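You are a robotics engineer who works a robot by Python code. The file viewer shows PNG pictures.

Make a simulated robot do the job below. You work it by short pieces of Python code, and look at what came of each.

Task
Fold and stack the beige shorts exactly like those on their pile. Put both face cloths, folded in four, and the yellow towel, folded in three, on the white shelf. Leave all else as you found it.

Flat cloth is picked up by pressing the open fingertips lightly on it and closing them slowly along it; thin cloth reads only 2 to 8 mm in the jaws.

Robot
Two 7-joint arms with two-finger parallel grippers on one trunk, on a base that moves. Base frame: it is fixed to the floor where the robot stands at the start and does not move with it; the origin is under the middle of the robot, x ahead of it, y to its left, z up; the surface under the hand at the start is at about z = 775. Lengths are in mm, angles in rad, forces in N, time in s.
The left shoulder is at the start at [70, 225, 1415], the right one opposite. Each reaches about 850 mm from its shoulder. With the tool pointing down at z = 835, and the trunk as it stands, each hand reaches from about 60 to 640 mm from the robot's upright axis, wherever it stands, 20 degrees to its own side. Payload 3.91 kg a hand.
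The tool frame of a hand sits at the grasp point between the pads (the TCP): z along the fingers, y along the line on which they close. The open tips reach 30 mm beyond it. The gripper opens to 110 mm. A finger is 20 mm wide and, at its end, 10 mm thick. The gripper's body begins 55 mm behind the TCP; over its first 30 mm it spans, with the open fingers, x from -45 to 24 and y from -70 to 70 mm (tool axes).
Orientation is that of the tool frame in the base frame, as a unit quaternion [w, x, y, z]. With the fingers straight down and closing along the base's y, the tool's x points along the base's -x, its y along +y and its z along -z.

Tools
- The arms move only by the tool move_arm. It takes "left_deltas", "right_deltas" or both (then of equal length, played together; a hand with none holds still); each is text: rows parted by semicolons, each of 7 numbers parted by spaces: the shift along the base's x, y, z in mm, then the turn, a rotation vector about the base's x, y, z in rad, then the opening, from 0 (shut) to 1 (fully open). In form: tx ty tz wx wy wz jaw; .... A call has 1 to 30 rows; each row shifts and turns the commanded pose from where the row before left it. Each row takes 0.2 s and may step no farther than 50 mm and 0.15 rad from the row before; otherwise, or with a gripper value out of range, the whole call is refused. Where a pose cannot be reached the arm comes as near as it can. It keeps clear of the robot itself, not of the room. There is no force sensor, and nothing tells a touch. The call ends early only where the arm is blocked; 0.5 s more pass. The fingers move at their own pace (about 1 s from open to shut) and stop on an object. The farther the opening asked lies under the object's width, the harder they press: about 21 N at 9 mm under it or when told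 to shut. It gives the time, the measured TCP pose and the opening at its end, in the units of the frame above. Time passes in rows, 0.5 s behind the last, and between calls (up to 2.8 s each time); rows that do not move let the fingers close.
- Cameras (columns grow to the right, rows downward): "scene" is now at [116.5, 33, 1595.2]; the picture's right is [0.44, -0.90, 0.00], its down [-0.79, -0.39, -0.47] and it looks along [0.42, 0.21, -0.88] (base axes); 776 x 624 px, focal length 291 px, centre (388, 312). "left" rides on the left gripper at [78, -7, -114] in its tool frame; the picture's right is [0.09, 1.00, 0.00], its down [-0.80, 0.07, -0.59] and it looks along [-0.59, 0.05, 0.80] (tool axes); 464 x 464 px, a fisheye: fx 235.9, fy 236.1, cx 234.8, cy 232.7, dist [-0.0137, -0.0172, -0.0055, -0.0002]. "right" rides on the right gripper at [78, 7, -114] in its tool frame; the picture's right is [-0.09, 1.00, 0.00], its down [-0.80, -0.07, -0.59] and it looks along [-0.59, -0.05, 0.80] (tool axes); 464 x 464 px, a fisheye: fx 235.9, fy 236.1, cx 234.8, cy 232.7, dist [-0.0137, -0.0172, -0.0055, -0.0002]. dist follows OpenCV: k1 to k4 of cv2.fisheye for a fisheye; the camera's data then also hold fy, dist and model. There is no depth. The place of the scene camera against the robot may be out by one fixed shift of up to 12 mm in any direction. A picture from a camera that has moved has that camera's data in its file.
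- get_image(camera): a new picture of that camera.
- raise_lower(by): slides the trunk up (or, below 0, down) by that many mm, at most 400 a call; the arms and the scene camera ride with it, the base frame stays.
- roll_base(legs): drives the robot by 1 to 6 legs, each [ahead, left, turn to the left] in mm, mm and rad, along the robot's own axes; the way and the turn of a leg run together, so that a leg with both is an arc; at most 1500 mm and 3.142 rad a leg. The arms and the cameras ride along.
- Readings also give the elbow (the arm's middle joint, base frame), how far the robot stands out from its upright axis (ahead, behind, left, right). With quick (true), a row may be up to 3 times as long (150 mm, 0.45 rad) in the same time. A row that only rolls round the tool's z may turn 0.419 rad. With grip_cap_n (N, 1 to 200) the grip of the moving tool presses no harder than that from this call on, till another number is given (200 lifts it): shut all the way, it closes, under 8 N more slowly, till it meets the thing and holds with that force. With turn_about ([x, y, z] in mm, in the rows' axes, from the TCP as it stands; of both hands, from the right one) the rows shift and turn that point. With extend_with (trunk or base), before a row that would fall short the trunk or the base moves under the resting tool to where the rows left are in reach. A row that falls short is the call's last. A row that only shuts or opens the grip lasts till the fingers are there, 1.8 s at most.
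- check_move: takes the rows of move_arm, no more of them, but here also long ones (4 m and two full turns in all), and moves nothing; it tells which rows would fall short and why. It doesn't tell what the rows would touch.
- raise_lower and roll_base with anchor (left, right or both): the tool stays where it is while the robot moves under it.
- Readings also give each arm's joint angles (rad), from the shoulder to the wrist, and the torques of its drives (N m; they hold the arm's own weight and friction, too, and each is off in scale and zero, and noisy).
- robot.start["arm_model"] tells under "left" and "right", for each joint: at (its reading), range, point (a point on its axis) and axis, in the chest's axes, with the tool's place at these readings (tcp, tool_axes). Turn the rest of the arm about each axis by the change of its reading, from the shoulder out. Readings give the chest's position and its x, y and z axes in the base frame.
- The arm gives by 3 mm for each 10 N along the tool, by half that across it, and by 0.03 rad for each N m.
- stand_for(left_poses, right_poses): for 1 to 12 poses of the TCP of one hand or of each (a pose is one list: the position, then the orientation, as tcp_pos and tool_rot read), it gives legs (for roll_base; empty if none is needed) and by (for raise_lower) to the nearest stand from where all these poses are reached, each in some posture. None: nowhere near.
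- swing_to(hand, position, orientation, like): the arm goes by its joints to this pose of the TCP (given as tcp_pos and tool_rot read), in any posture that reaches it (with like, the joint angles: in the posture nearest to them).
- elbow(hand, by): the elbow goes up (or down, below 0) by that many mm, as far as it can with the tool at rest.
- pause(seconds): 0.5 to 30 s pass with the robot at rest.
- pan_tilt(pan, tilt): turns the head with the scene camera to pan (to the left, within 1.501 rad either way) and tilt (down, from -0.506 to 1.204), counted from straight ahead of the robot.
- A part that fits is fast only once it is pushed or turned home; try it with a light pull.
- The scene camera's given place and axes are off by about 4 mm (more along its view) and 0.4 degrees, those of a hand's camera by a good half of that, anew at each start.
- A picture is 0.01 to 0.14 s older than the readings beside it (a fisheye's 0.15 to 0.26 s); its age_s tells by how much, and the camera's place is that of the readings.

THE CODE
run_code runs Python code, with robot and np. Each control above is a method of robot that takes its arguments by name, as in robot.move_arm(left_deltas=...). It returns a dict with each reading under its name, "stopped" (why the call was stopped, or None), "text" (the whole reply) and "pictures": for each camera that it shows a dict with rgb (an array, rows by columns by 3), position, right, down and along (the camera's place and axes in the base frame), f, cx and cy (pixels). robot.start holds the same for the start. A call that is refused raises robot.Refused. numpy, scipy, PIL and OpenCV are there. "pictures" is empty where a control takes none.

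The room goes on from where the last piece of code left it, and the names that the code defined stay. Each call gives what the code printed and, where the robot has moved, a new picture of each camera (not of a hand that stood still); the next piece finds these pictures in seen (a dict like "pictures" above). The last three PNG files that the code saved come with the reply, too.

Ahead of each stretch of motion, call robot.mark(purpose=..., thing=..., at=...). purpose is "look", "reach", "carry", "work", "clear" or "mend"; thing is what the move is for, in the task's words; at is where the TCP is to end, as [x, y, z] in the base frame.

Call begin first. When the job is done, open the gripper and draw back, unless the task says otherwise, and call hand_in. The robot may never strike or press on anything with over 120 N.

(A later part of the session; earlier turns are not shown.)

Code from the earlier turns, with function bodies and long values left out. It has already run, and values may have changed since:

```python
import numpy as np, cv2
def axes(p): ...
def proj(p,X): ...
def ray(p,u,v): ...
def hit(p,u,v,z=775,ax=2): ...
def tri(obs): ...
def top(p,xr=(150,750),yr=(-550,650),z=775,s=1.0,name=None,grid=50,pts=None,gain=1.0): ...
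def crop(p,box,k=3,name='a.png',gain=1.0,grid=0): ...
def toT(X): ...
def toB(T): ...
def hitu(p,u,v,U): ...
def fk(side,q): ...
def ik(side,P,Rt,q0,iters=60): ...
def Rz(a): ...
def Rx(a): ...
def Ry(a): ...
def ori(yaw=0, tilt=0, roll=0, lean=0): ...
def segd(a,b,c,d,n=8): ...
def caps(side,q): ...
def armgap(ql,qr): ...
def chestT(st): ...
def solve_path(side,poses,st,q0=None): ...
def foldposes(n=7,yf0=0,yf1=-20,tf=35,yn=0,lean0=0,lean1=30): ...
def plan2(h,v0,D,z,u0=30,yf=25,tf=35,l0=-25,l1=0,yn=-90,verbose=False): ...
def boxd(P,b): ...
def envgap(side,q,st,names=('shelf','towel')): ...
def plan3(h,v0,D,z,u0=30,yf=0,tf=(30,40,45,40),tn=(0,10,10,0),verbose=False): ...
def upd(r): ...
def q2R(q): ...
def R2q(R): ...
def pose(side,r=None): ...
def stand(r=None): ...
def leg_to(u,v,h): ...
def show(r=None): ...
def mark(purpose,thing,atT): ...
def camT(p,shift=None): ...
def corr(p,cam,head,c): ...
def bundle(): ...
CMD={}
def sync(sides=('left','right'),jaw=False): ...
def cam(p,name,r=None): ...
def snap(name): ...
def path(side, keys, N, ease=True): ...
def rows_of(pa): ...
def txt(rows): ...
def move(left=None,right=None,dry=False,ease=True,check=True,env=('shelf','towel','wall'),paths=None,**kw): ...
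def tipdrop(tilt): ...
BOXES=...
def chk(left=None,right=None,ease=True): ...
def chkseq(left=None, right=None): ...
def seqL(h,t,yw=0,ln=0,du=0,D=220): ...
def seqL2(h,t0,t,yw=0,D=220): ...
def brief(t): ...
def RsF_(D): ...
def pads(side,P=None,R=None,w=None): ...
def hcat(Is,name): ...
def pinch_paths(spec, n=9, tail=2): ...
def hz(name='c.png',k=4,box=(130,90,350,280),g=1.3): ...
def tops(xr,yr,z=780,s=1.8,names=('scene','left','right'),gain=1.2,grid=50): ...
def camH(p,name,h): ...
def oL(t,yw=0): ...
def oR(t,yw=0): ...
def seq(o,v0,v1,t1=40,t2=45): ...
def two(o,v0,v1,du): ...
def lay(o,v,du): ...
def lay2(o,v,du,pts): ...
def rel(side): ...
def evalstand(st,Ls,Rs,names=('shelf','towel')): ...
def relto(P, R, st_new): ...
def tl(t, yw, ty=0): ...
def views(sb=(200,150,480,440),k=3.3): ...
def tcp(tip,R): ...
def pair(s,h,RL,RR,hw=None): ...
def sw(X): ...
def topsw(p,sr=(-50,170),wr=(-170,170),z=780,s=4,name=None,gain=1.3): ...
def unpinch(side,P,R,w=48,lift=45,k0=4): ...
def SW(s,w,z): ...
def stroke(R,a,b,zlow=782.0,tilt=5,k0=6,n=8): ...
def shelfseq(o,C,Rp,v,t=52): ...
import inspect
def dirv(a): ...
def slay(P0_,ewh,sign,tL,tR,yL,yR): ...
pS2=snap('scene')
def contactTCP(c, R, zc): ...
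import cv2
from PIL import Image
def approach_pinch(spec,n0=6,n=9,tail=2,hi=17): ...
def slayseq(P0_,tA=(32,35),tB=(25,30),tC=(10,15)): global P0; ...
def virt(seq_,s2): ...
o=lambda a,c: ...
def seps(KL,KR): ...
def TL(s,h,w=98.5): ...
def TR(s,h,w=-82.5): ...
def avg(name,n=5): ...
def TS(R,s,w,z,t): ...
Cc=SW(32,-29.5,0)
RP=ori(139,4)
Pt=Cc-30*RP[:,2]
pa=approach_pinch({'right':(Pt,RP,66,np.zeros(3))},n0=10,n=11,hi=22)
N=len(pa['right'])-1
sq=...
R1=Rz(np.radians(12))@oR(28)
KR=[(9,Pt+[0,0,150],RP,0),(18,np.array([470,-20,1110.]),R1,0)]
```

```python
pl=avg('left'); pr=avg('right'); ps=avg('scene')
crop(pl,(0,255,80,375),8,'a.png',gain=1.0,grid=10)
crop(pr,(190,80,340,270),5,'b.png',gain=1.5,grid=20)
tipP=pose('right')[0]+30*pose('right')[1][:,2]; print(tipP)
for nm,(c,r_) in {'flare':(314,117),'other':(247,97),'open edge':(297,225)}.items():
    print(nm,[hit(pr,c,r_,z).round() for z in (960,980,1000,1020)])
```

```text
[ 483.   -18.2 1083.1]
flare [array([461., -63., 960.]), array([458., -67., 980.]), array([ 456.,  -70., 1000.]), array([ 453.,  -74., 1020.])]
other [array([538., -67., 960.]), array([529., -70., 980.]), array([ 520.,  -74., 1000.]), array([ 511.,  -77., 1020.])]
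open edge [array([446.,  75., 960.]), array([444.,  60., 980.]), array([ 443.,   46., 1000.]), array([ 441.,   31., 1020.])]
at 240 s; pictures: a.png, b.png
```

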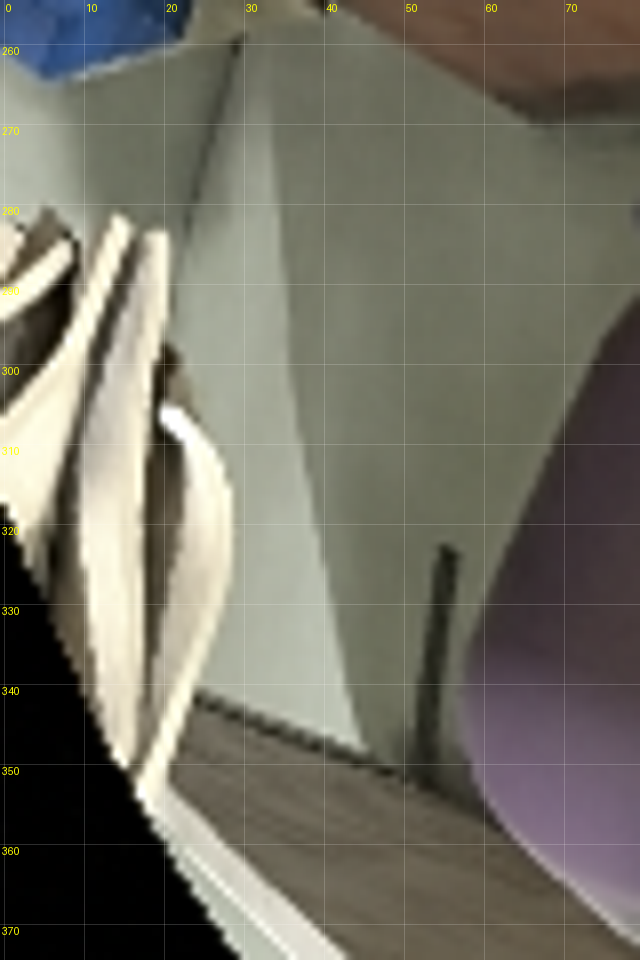

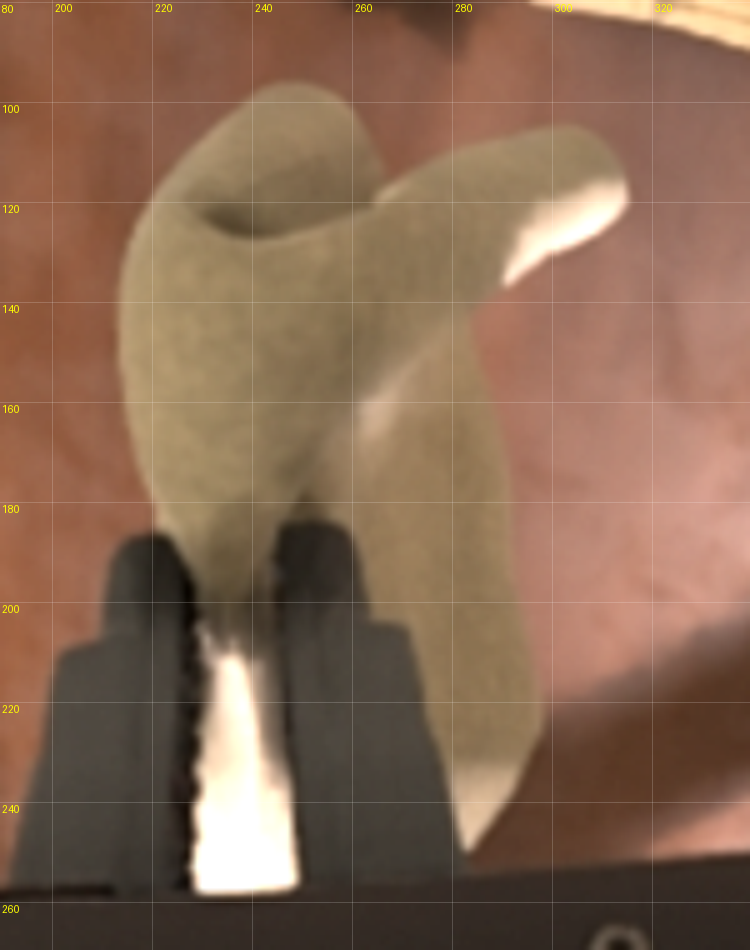

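```python
VC=-175; Rs_=oR(56)
KR=[(7,tcp([520,-110,1240],oR(45)),oR(45),0),(11,tcp([600,-160,1275],Rs_),Rs_,0),(19,tcp([755,VC,1262],Rs_),Rs_,0)]
move(None,KR,dry=True)
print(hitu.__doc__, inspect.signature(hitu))
print(hit(ps,115,180,746,0),hit(ps,255,170,746,0))
```

```text
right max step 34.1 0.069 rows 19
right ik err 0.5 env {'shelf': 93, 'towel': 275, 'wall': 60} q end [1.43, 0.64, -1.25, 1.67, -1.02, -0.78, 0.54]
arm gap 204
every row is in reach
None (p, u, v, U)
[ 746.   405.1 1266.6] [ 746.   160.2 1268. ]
at 240 s; pictures: scene
```

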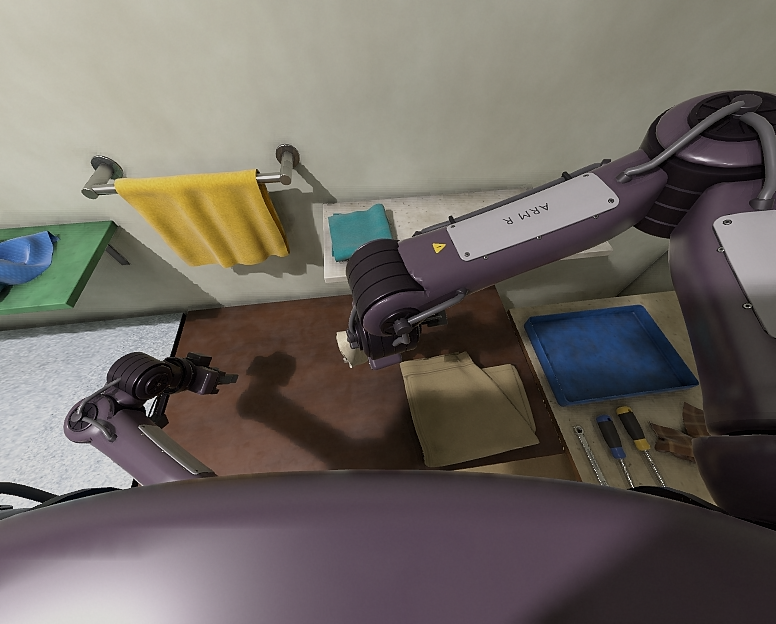

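```python
KR=[(8,tcp([510,-150,1255],oR(45)),oR(45),0),(12,tcp([600,VC,1278],Rs_),Rs_,0),(19,tcp([750,VC,1262],Rs_),Rs_,0)]
r=move(None,KR)
pr=avg('right',3); ps=snap('scene')
crop(pr,(60,0,420,300),3,'b.png',gain=1.2,grid=20)
crop(ps,(300,130,560,330),4,'d.png',gain=1.1)
def side(p,v,ur=(580,840),zr=(1100,1300),s=4,name='a.png',gain=1.2):
    U,Z=np.meshgrid(np.arange(ur[0],ur[1],1/s),np.arange(zr[1],zr[0],-1/s))
    X=np.stack([U,np.full_like(U,v),Z],-1).reshape(-1,3)
    q=np.array(proj(p,X)); q=q if q.shape[-1]==2 else q.T
    im=cv2.remap(p['rgb'],q[:,0].reshape(U.shape).astype(np.float32),q[:,1].reshape(U.shape).astype(np.float32),cv2.INTER_CUBIC)
    im=np.clip(im*gain,0,255).astype(np.uint8)
    for u in range(int(np.ceil(ur[0]/20))*20,ur[1],20):
        x=int((u-ur[0])*s); im[:,x]=(im[:,x]*0.7+76).astype(np.uint8); cv2.putText(im,str(u),(x+2,12),0,0.4,(255,255,0),1)
    for z in range(int(np.ceil(zr[0]/20))*20+20,zr[1],20):
        y=int((zr[1]-z)*s); im[y]=(im[y]*0.7+76).astype(np.uint8); cv2.putText(im,str(z),(2,y-2),0,0.4,(255,255,0),1)
    Image.fromarray(im).save(name)
side(pr,VC-55)
```

```text
right at [ 724.9 -177.  1278.4] err [-0.2 -2.  -0.4] rot err 0.004 w 9.8 elbow [ 339.6 -403.9 1513. ] tq [14.74, -0.56, 12.01, -3.37, 0.94, -1.25, 0.08]
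at 245 s; pictures: scene, right, b.png, d.png, a.png
```

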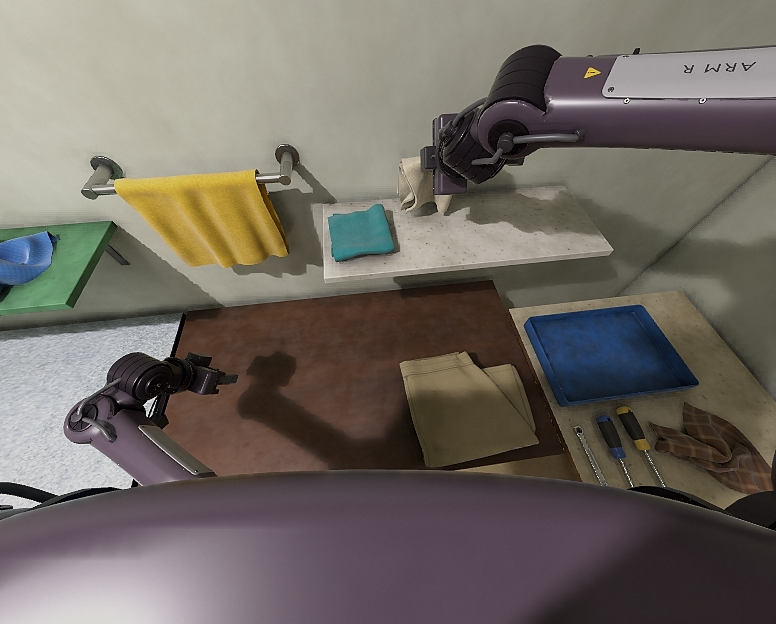

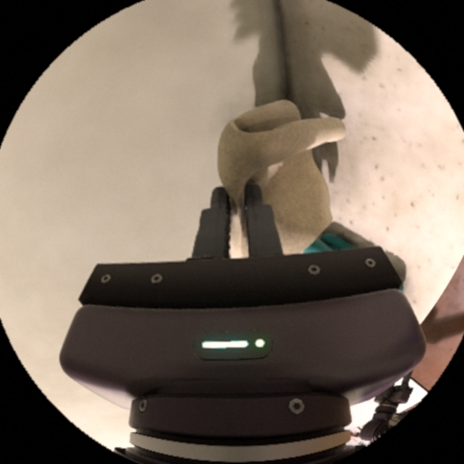

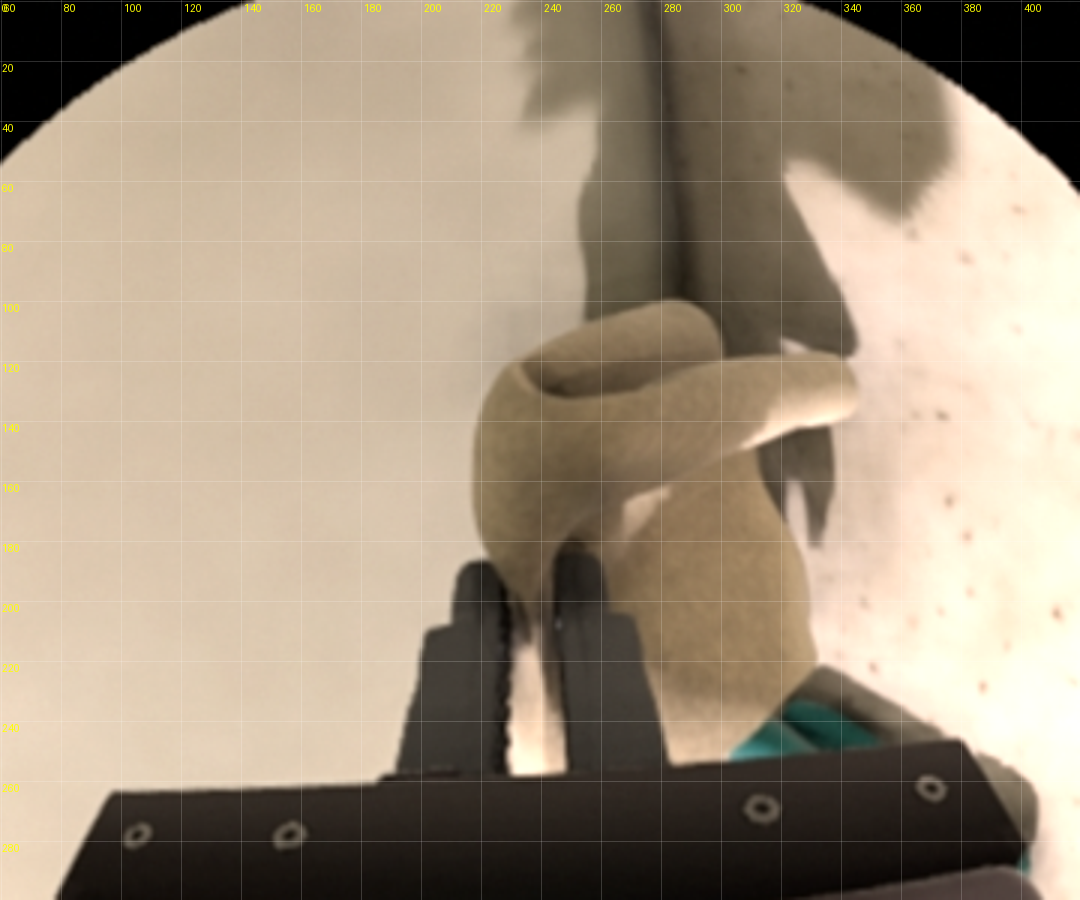

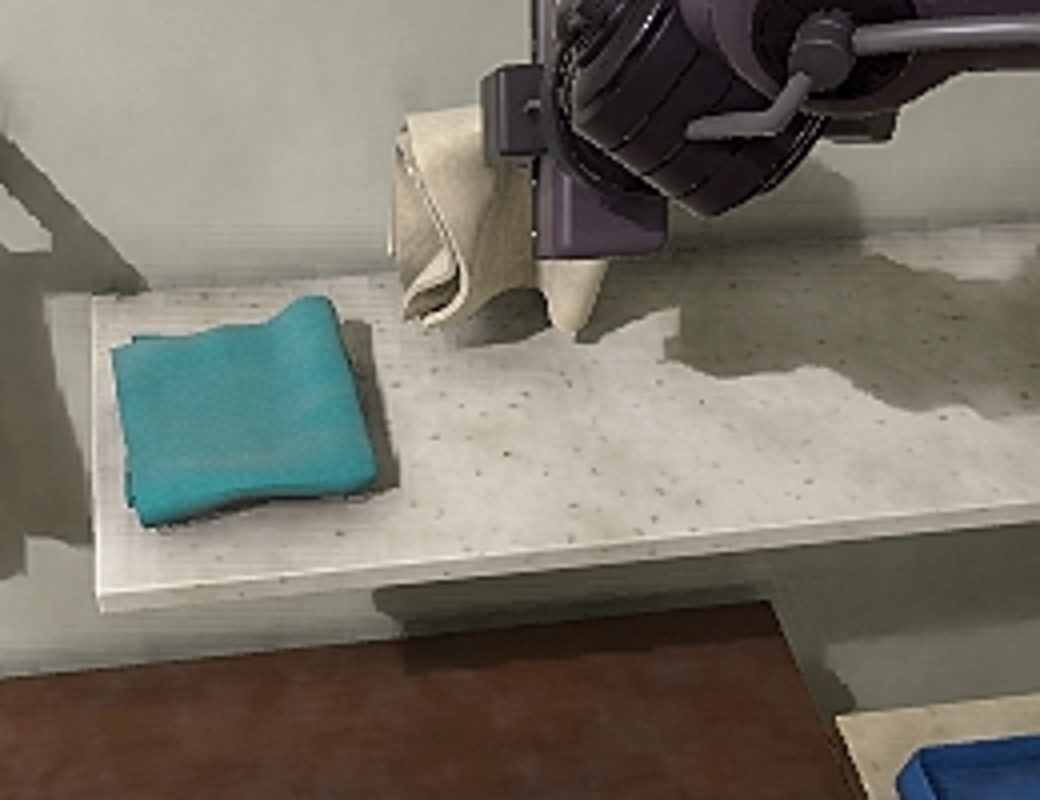

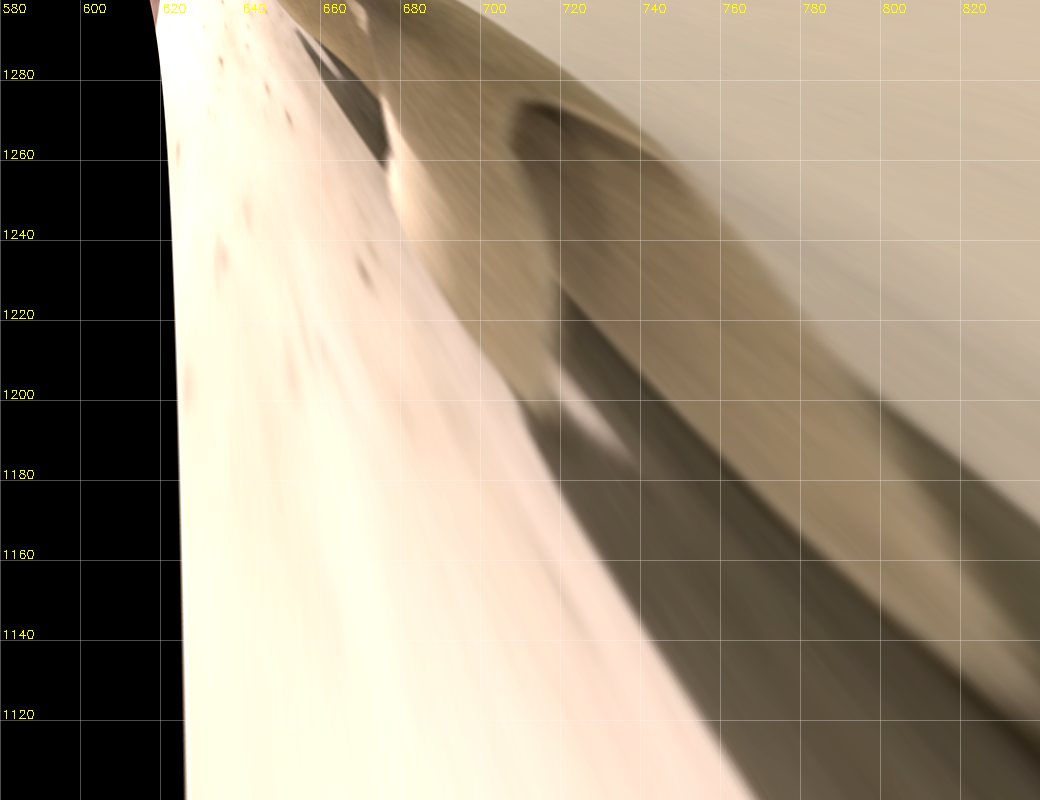

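```python
print(tri([(ps,442,213),(pr,344,128)]),tri([(ps,407.5,212),(pr,331,220)]))
crop(ps,(385,145,465,225),12,'d.png',gain=1.1)
```

```text
(array([ 741.1, -212.6, 1141.8]), [0.6, 0.6]) (array([ 728. , -128. , 1165.3]), [2.7, 2.7])
at 245 s; pictures: d.png
```

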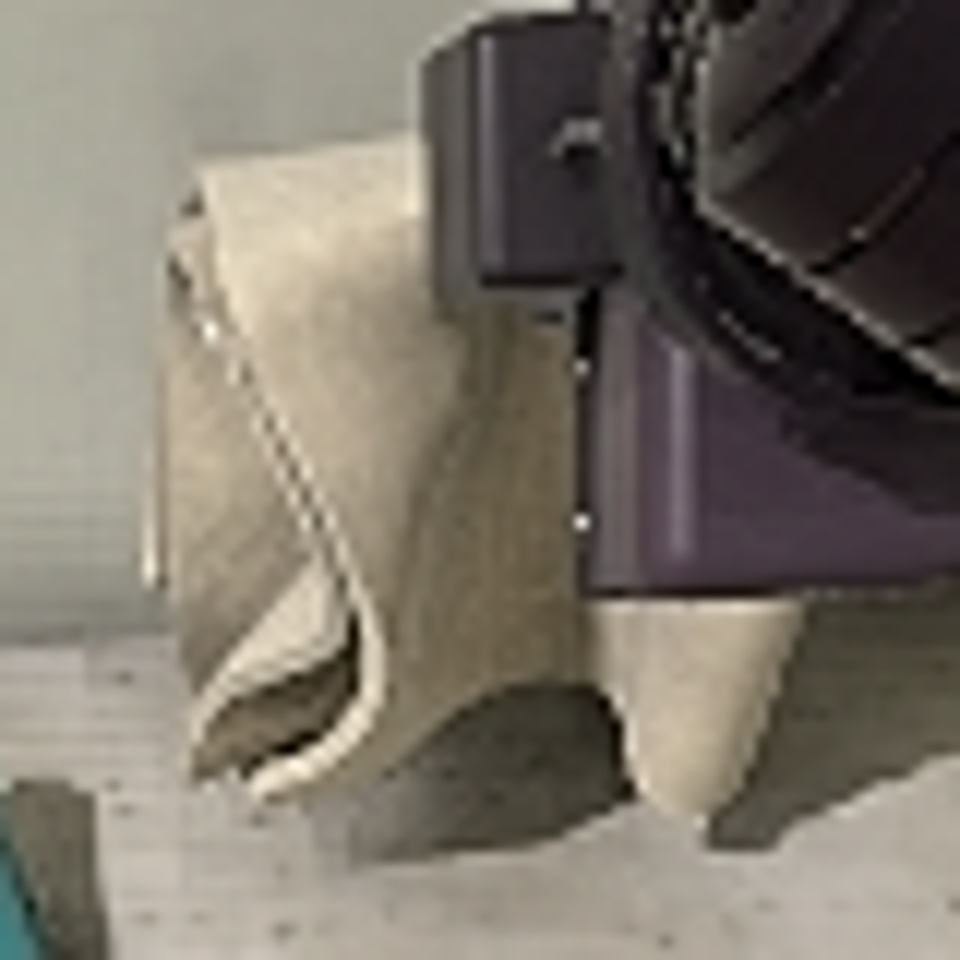

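```python
VC=-172
def TK(k,u,z,t=56): return (k,tcp([u,VC,z],oR(t)),oR(t),0)
KR=[TK(3,770,1254),TK(5,767,1245),TK(8,738,1236),TK(11,705,1211,55),TK(14,674,1176,53),TK(18,655,1148,50)]
mark('carry','cream face cloth',KR[-1][1])
r=move(None,KR)
pr=avg('right',3); ps=snap('scene')
crop(pr,(60,0,420,300),3,'b.png',gain=1.0)
crop(ps,(300,130,560,330),4,'d.png',gain=1.1)
top(pr,xr=(580,840),yr=(-300,-50),z=1135,s=3.2,name='a.png',grid=20)
```

```text
right at [ 631.7 -173.8 1167.6] err [-0.3 -1.8  0.3] rot err 0.006 w 9.8 elbow [ 337.8 -422.9 1479. ] tq [12.86, -0.96, 10.81, -1.31, 0.52, -0.65, 0.12]
at 250 s; pictures: scene, right, b.png, d.png, a.png
```

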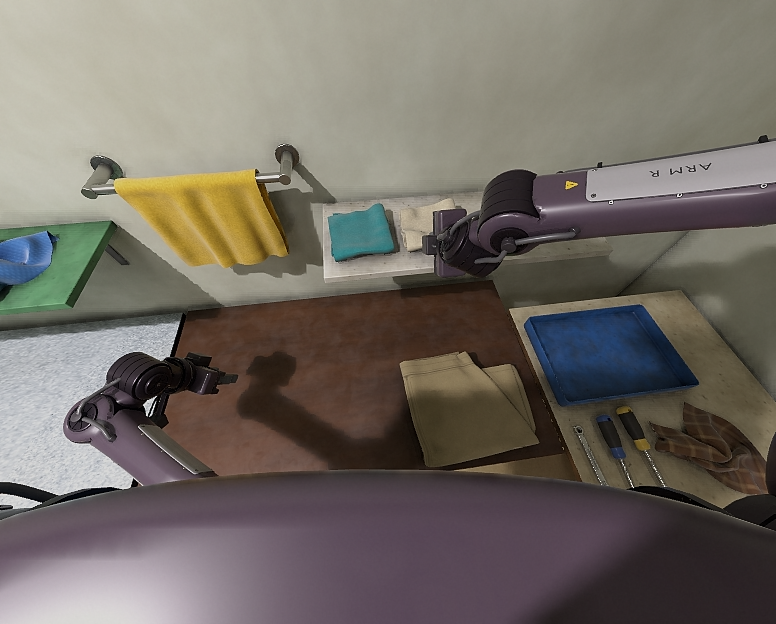

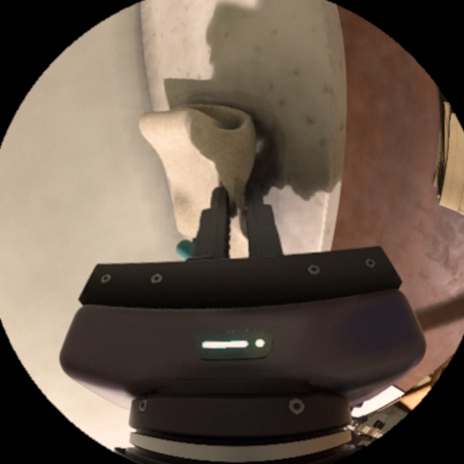

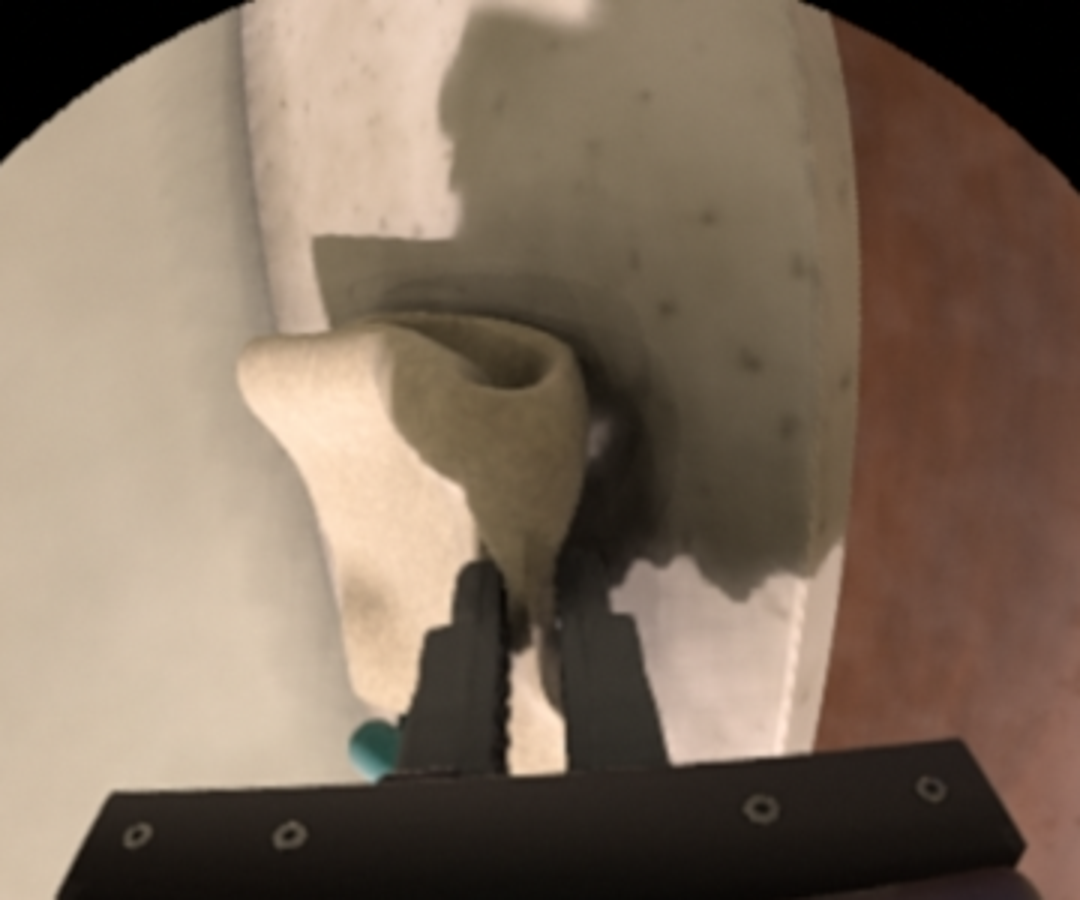

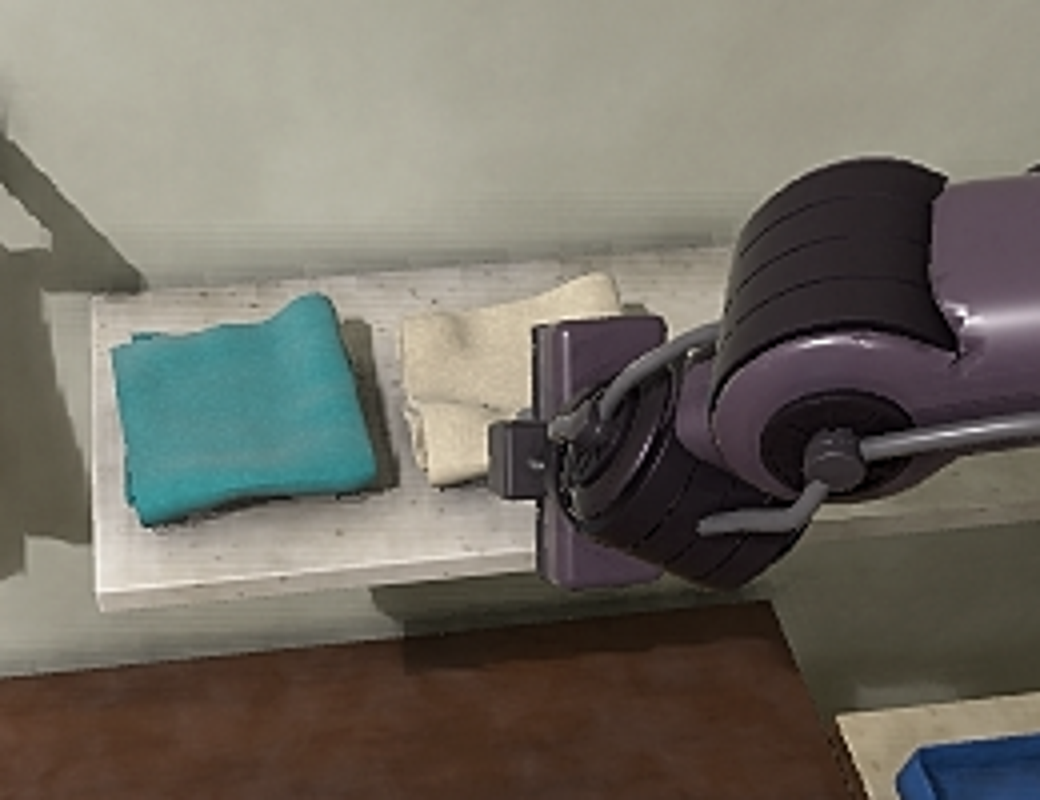

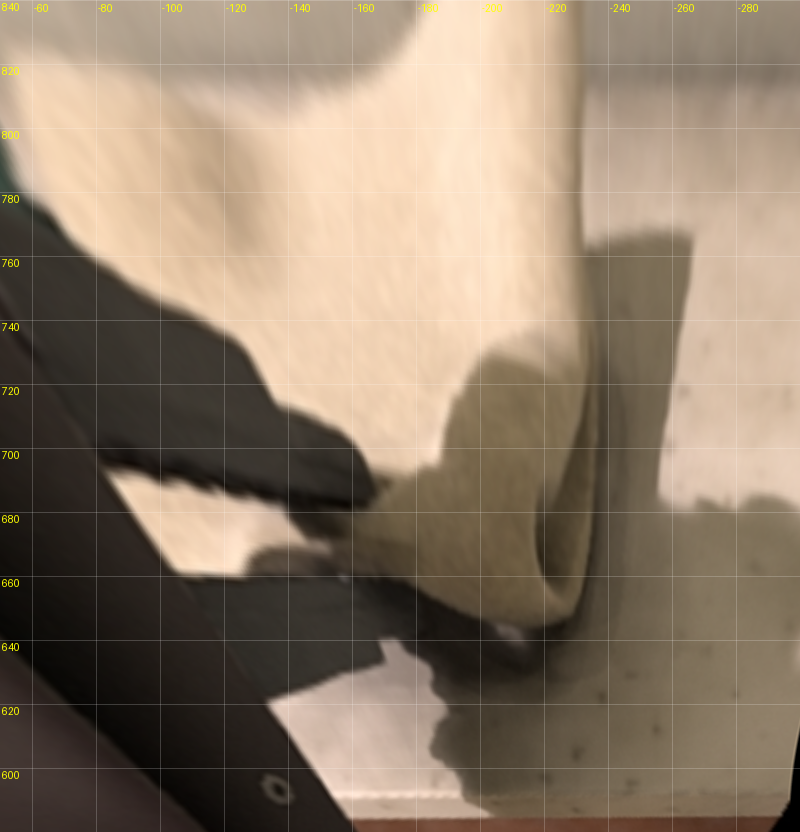

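```python
P,R,w=CMD['right']
mark('clear','cream face cloth',P+[-110,0,80])
K=[(1,P,R,11),(3,P+[0,0,2],R,25),(4,P+[0,0,2],R,26),(8,P+[-45,0,40],R,36),(13,P+[-115,0,80],R,44)]
r=move(None,K)
pr=avg('right',3); ps=avg('scene',3)
crop(pr,(100,40,380,280),3.5,'b.png',gain=1.0)
crop(ps,(315,170,495,290),6,'d.png',gain=1.1)
```

```text
right at [ 516.6 -173.9 1247. ] err [-0.4 -1.9 -0.3] rot err 0.005 w 47.2 elbow [ 291.5 -442.3 1528. ] tq [9.69, -1.33, 9.09, -2.21, -0.03, -1.03, 0.1]
at 254 s; pictures: scene, right, b.png, d.png
```

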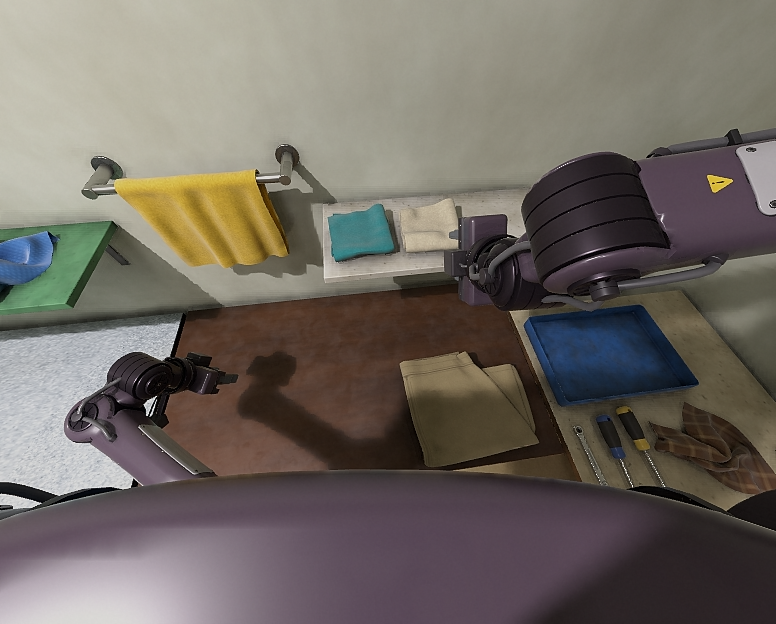

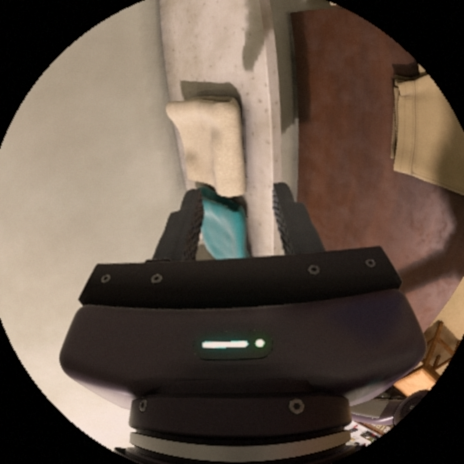

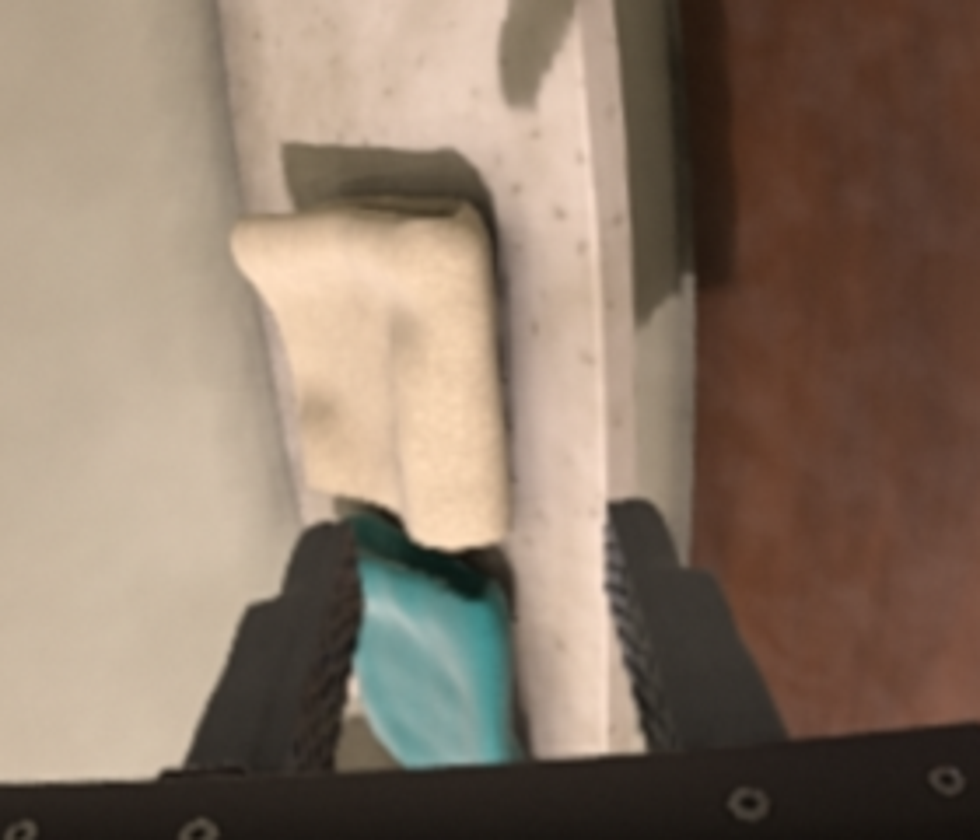

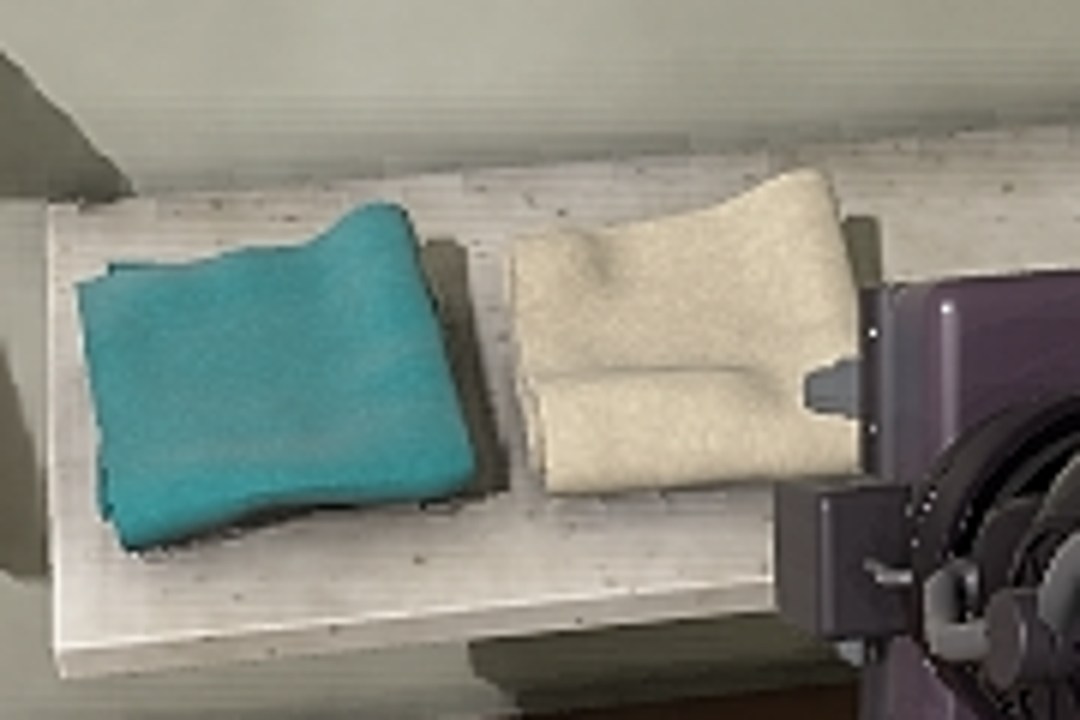

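```python
crop(ps,(70,140,320,290),5,'a.png',gain=1.1,grid=20)
crop(pS2,(0,30,260,260),4,'b.png',gain=1.1,grid=20)
top(ps,xr=(580,840),yr=(-580,80),z=1135,s=2,name='d.png',grid=50)
print(pS2['position'],ps['position'])
```

```text
[ 204.3 -102.  1486.2] [ 206.6  -18.9 1577.3]
at 254 s; pictures: a.png, b.png, d.png
```

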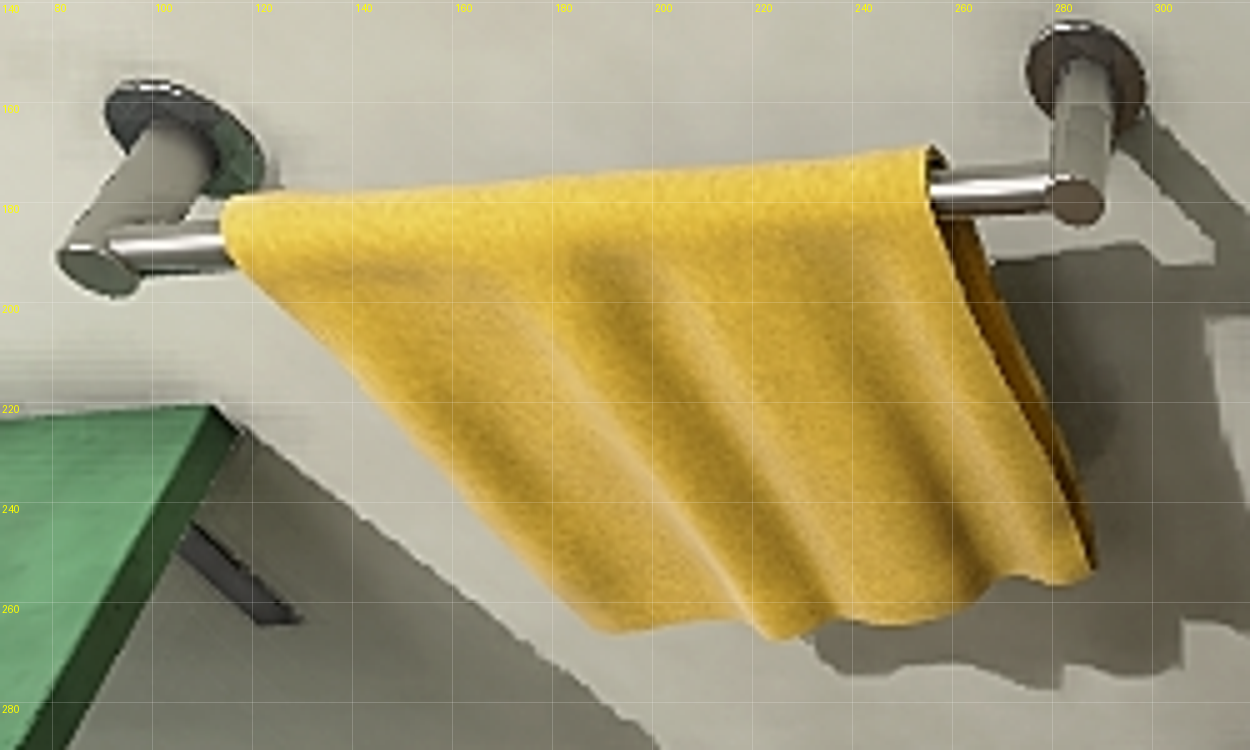

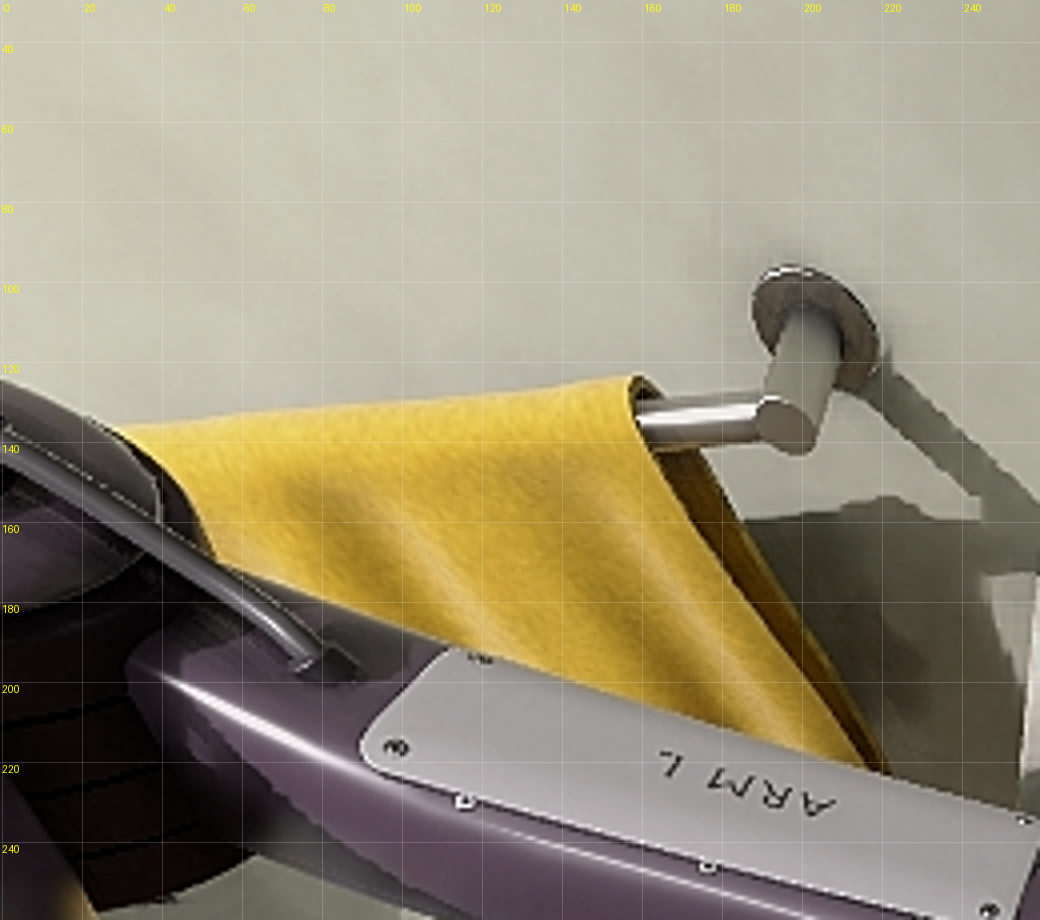

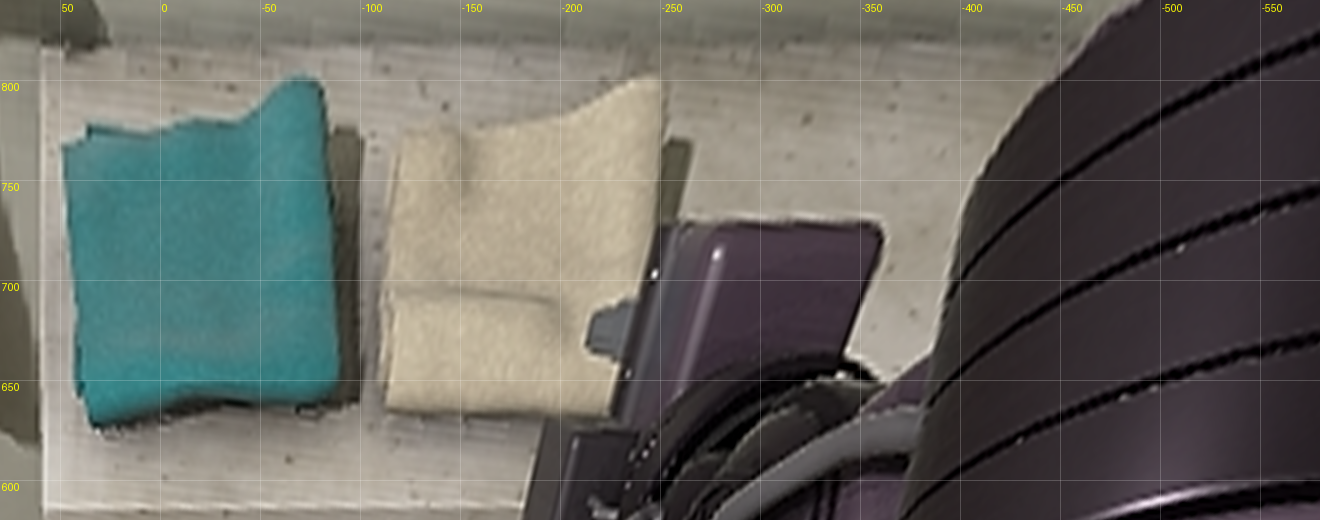

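```python
print('green shelf',hit(ps,111,221,822,0), 'front corner',[hit(ps,72,305,z) for z in (1050,1100,1150)])
print('towel BR', tri([(ps,288,253),(pS2,226,233)]) if False else hit(ps,288,253,745,0), 'BL',hit(ps,189,266,735,0))
def hand(h,p,roll=0):
    # fingers toward heading h, pitched up by p; roll 0: camera below, 180: camera above
    return ori(h,90+p)@Rz(np.radians(roll))
s2=(78,195,-7,1400)
for roll in (0,180,-179.9):
    for h,p in ((-60,0),(-60,-20),(-75,-20)):
        Rl=hand(h,p,roll)
        sq=[(np.array([560,480,1050.]),hand(-45,-40,roll/2)),(np.array([680,490,1130.]),Rl),(np.array([725,405,1130.]),Rl),(np.array([725,400,1075.]),Rl)]
        print(roll,h,p,brief(chkseq(virt(sq,s2),None)))
```

```text
green shelf [ 822.   543.7 1127.7] front corner [array([ 649.1,  619. , 1050. ]), array([ 607.1,  558.5, 1100. ]), array([ 565.1,  498. , 1150. ])]
towel BR [ 745.   159.1 1054.8] BL [ 735.   393.3 1050.4]
0 -60 0 ok
0 -60 -20 ok
0 -75 -20 ok
180 -60 0 ok
180 -60 -20 ok
180 -75 -20 ok
-179.9 -60 0 l[2,3,4] joint 5, 7 at its end  22.0,0.244
-179.9 -60 -20 l[2,3,4] joint 5, 7 at its end  47.0,0.489
-179.9 -75 -20 l[2,3,4] joint 5, 7 at its end  34.0,0.332
at 254 s; pictures: scene
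```

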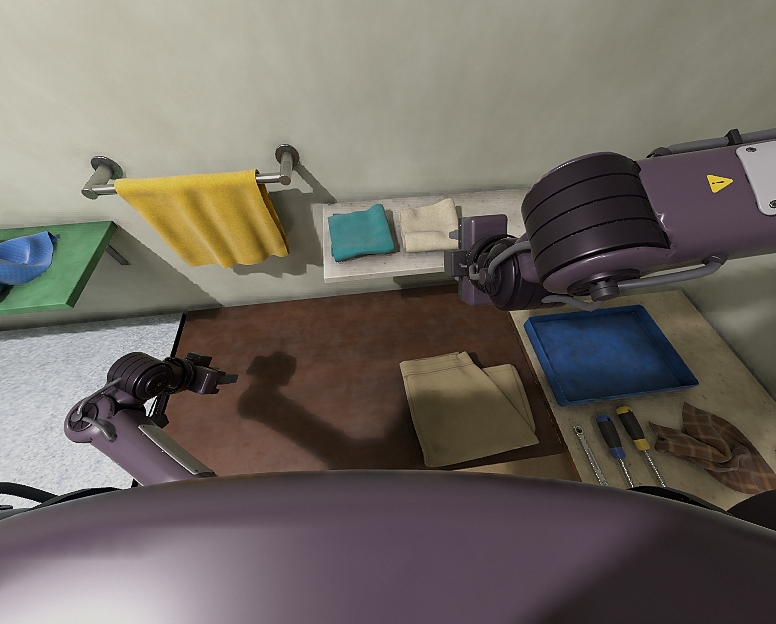

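```python
BOXES['green']=([575,540,1100],[830,1100,1132]); BOXES['postL']=([731,450,1231],[830,480,1261]); BOXES['postR']=([731,97,1231],[830,127,1261])
BOXES['rail']=([735,100,1235],[757,478,1257]); BOXES['cloths']=([625,-250,1127],[805,50,1160]); BOXES['table']=([245,-470,700],[815,1100,776])
mark('reach','yellow towel',[690,470,1035])
upd(robot.roll_base(legs=[leg_to(78,190,-7)])); sync(); show()
ps=avg('scene',3); crop(ps,(150,130,420,300),4.5,'a.png',gain=1.1,grid=20)
hz('c.png',box=(0,0,464,464),k=2.0,g=1.0)
```

```text
t 256.1 stopped None stand [  81.2  190.3   -7.5 1400. ]
  left [501.3 528.7 929.4] z [0.34, -0.16, -0.93] y [0.43, 0.9, -0.0] w 44.1 elbow [ 198.7  366.9 1103. ] tq [6.65, 4.19, -1.37, 6.84, 0.14, 0.36, -0.04]
  right [ 514.2   12.6 1247.6] z [0.76, -0.0, -0.65] y [-0.65, 0.0, -0.76] w 44.4 elbow [ 286.7 -255.6 1529. ] tq [9.18, -1.17, 8.49, -2.93, 0.14, -1.11, 0.04]
at 256 s; pictures: scene, right, left, a.png, c.png
```

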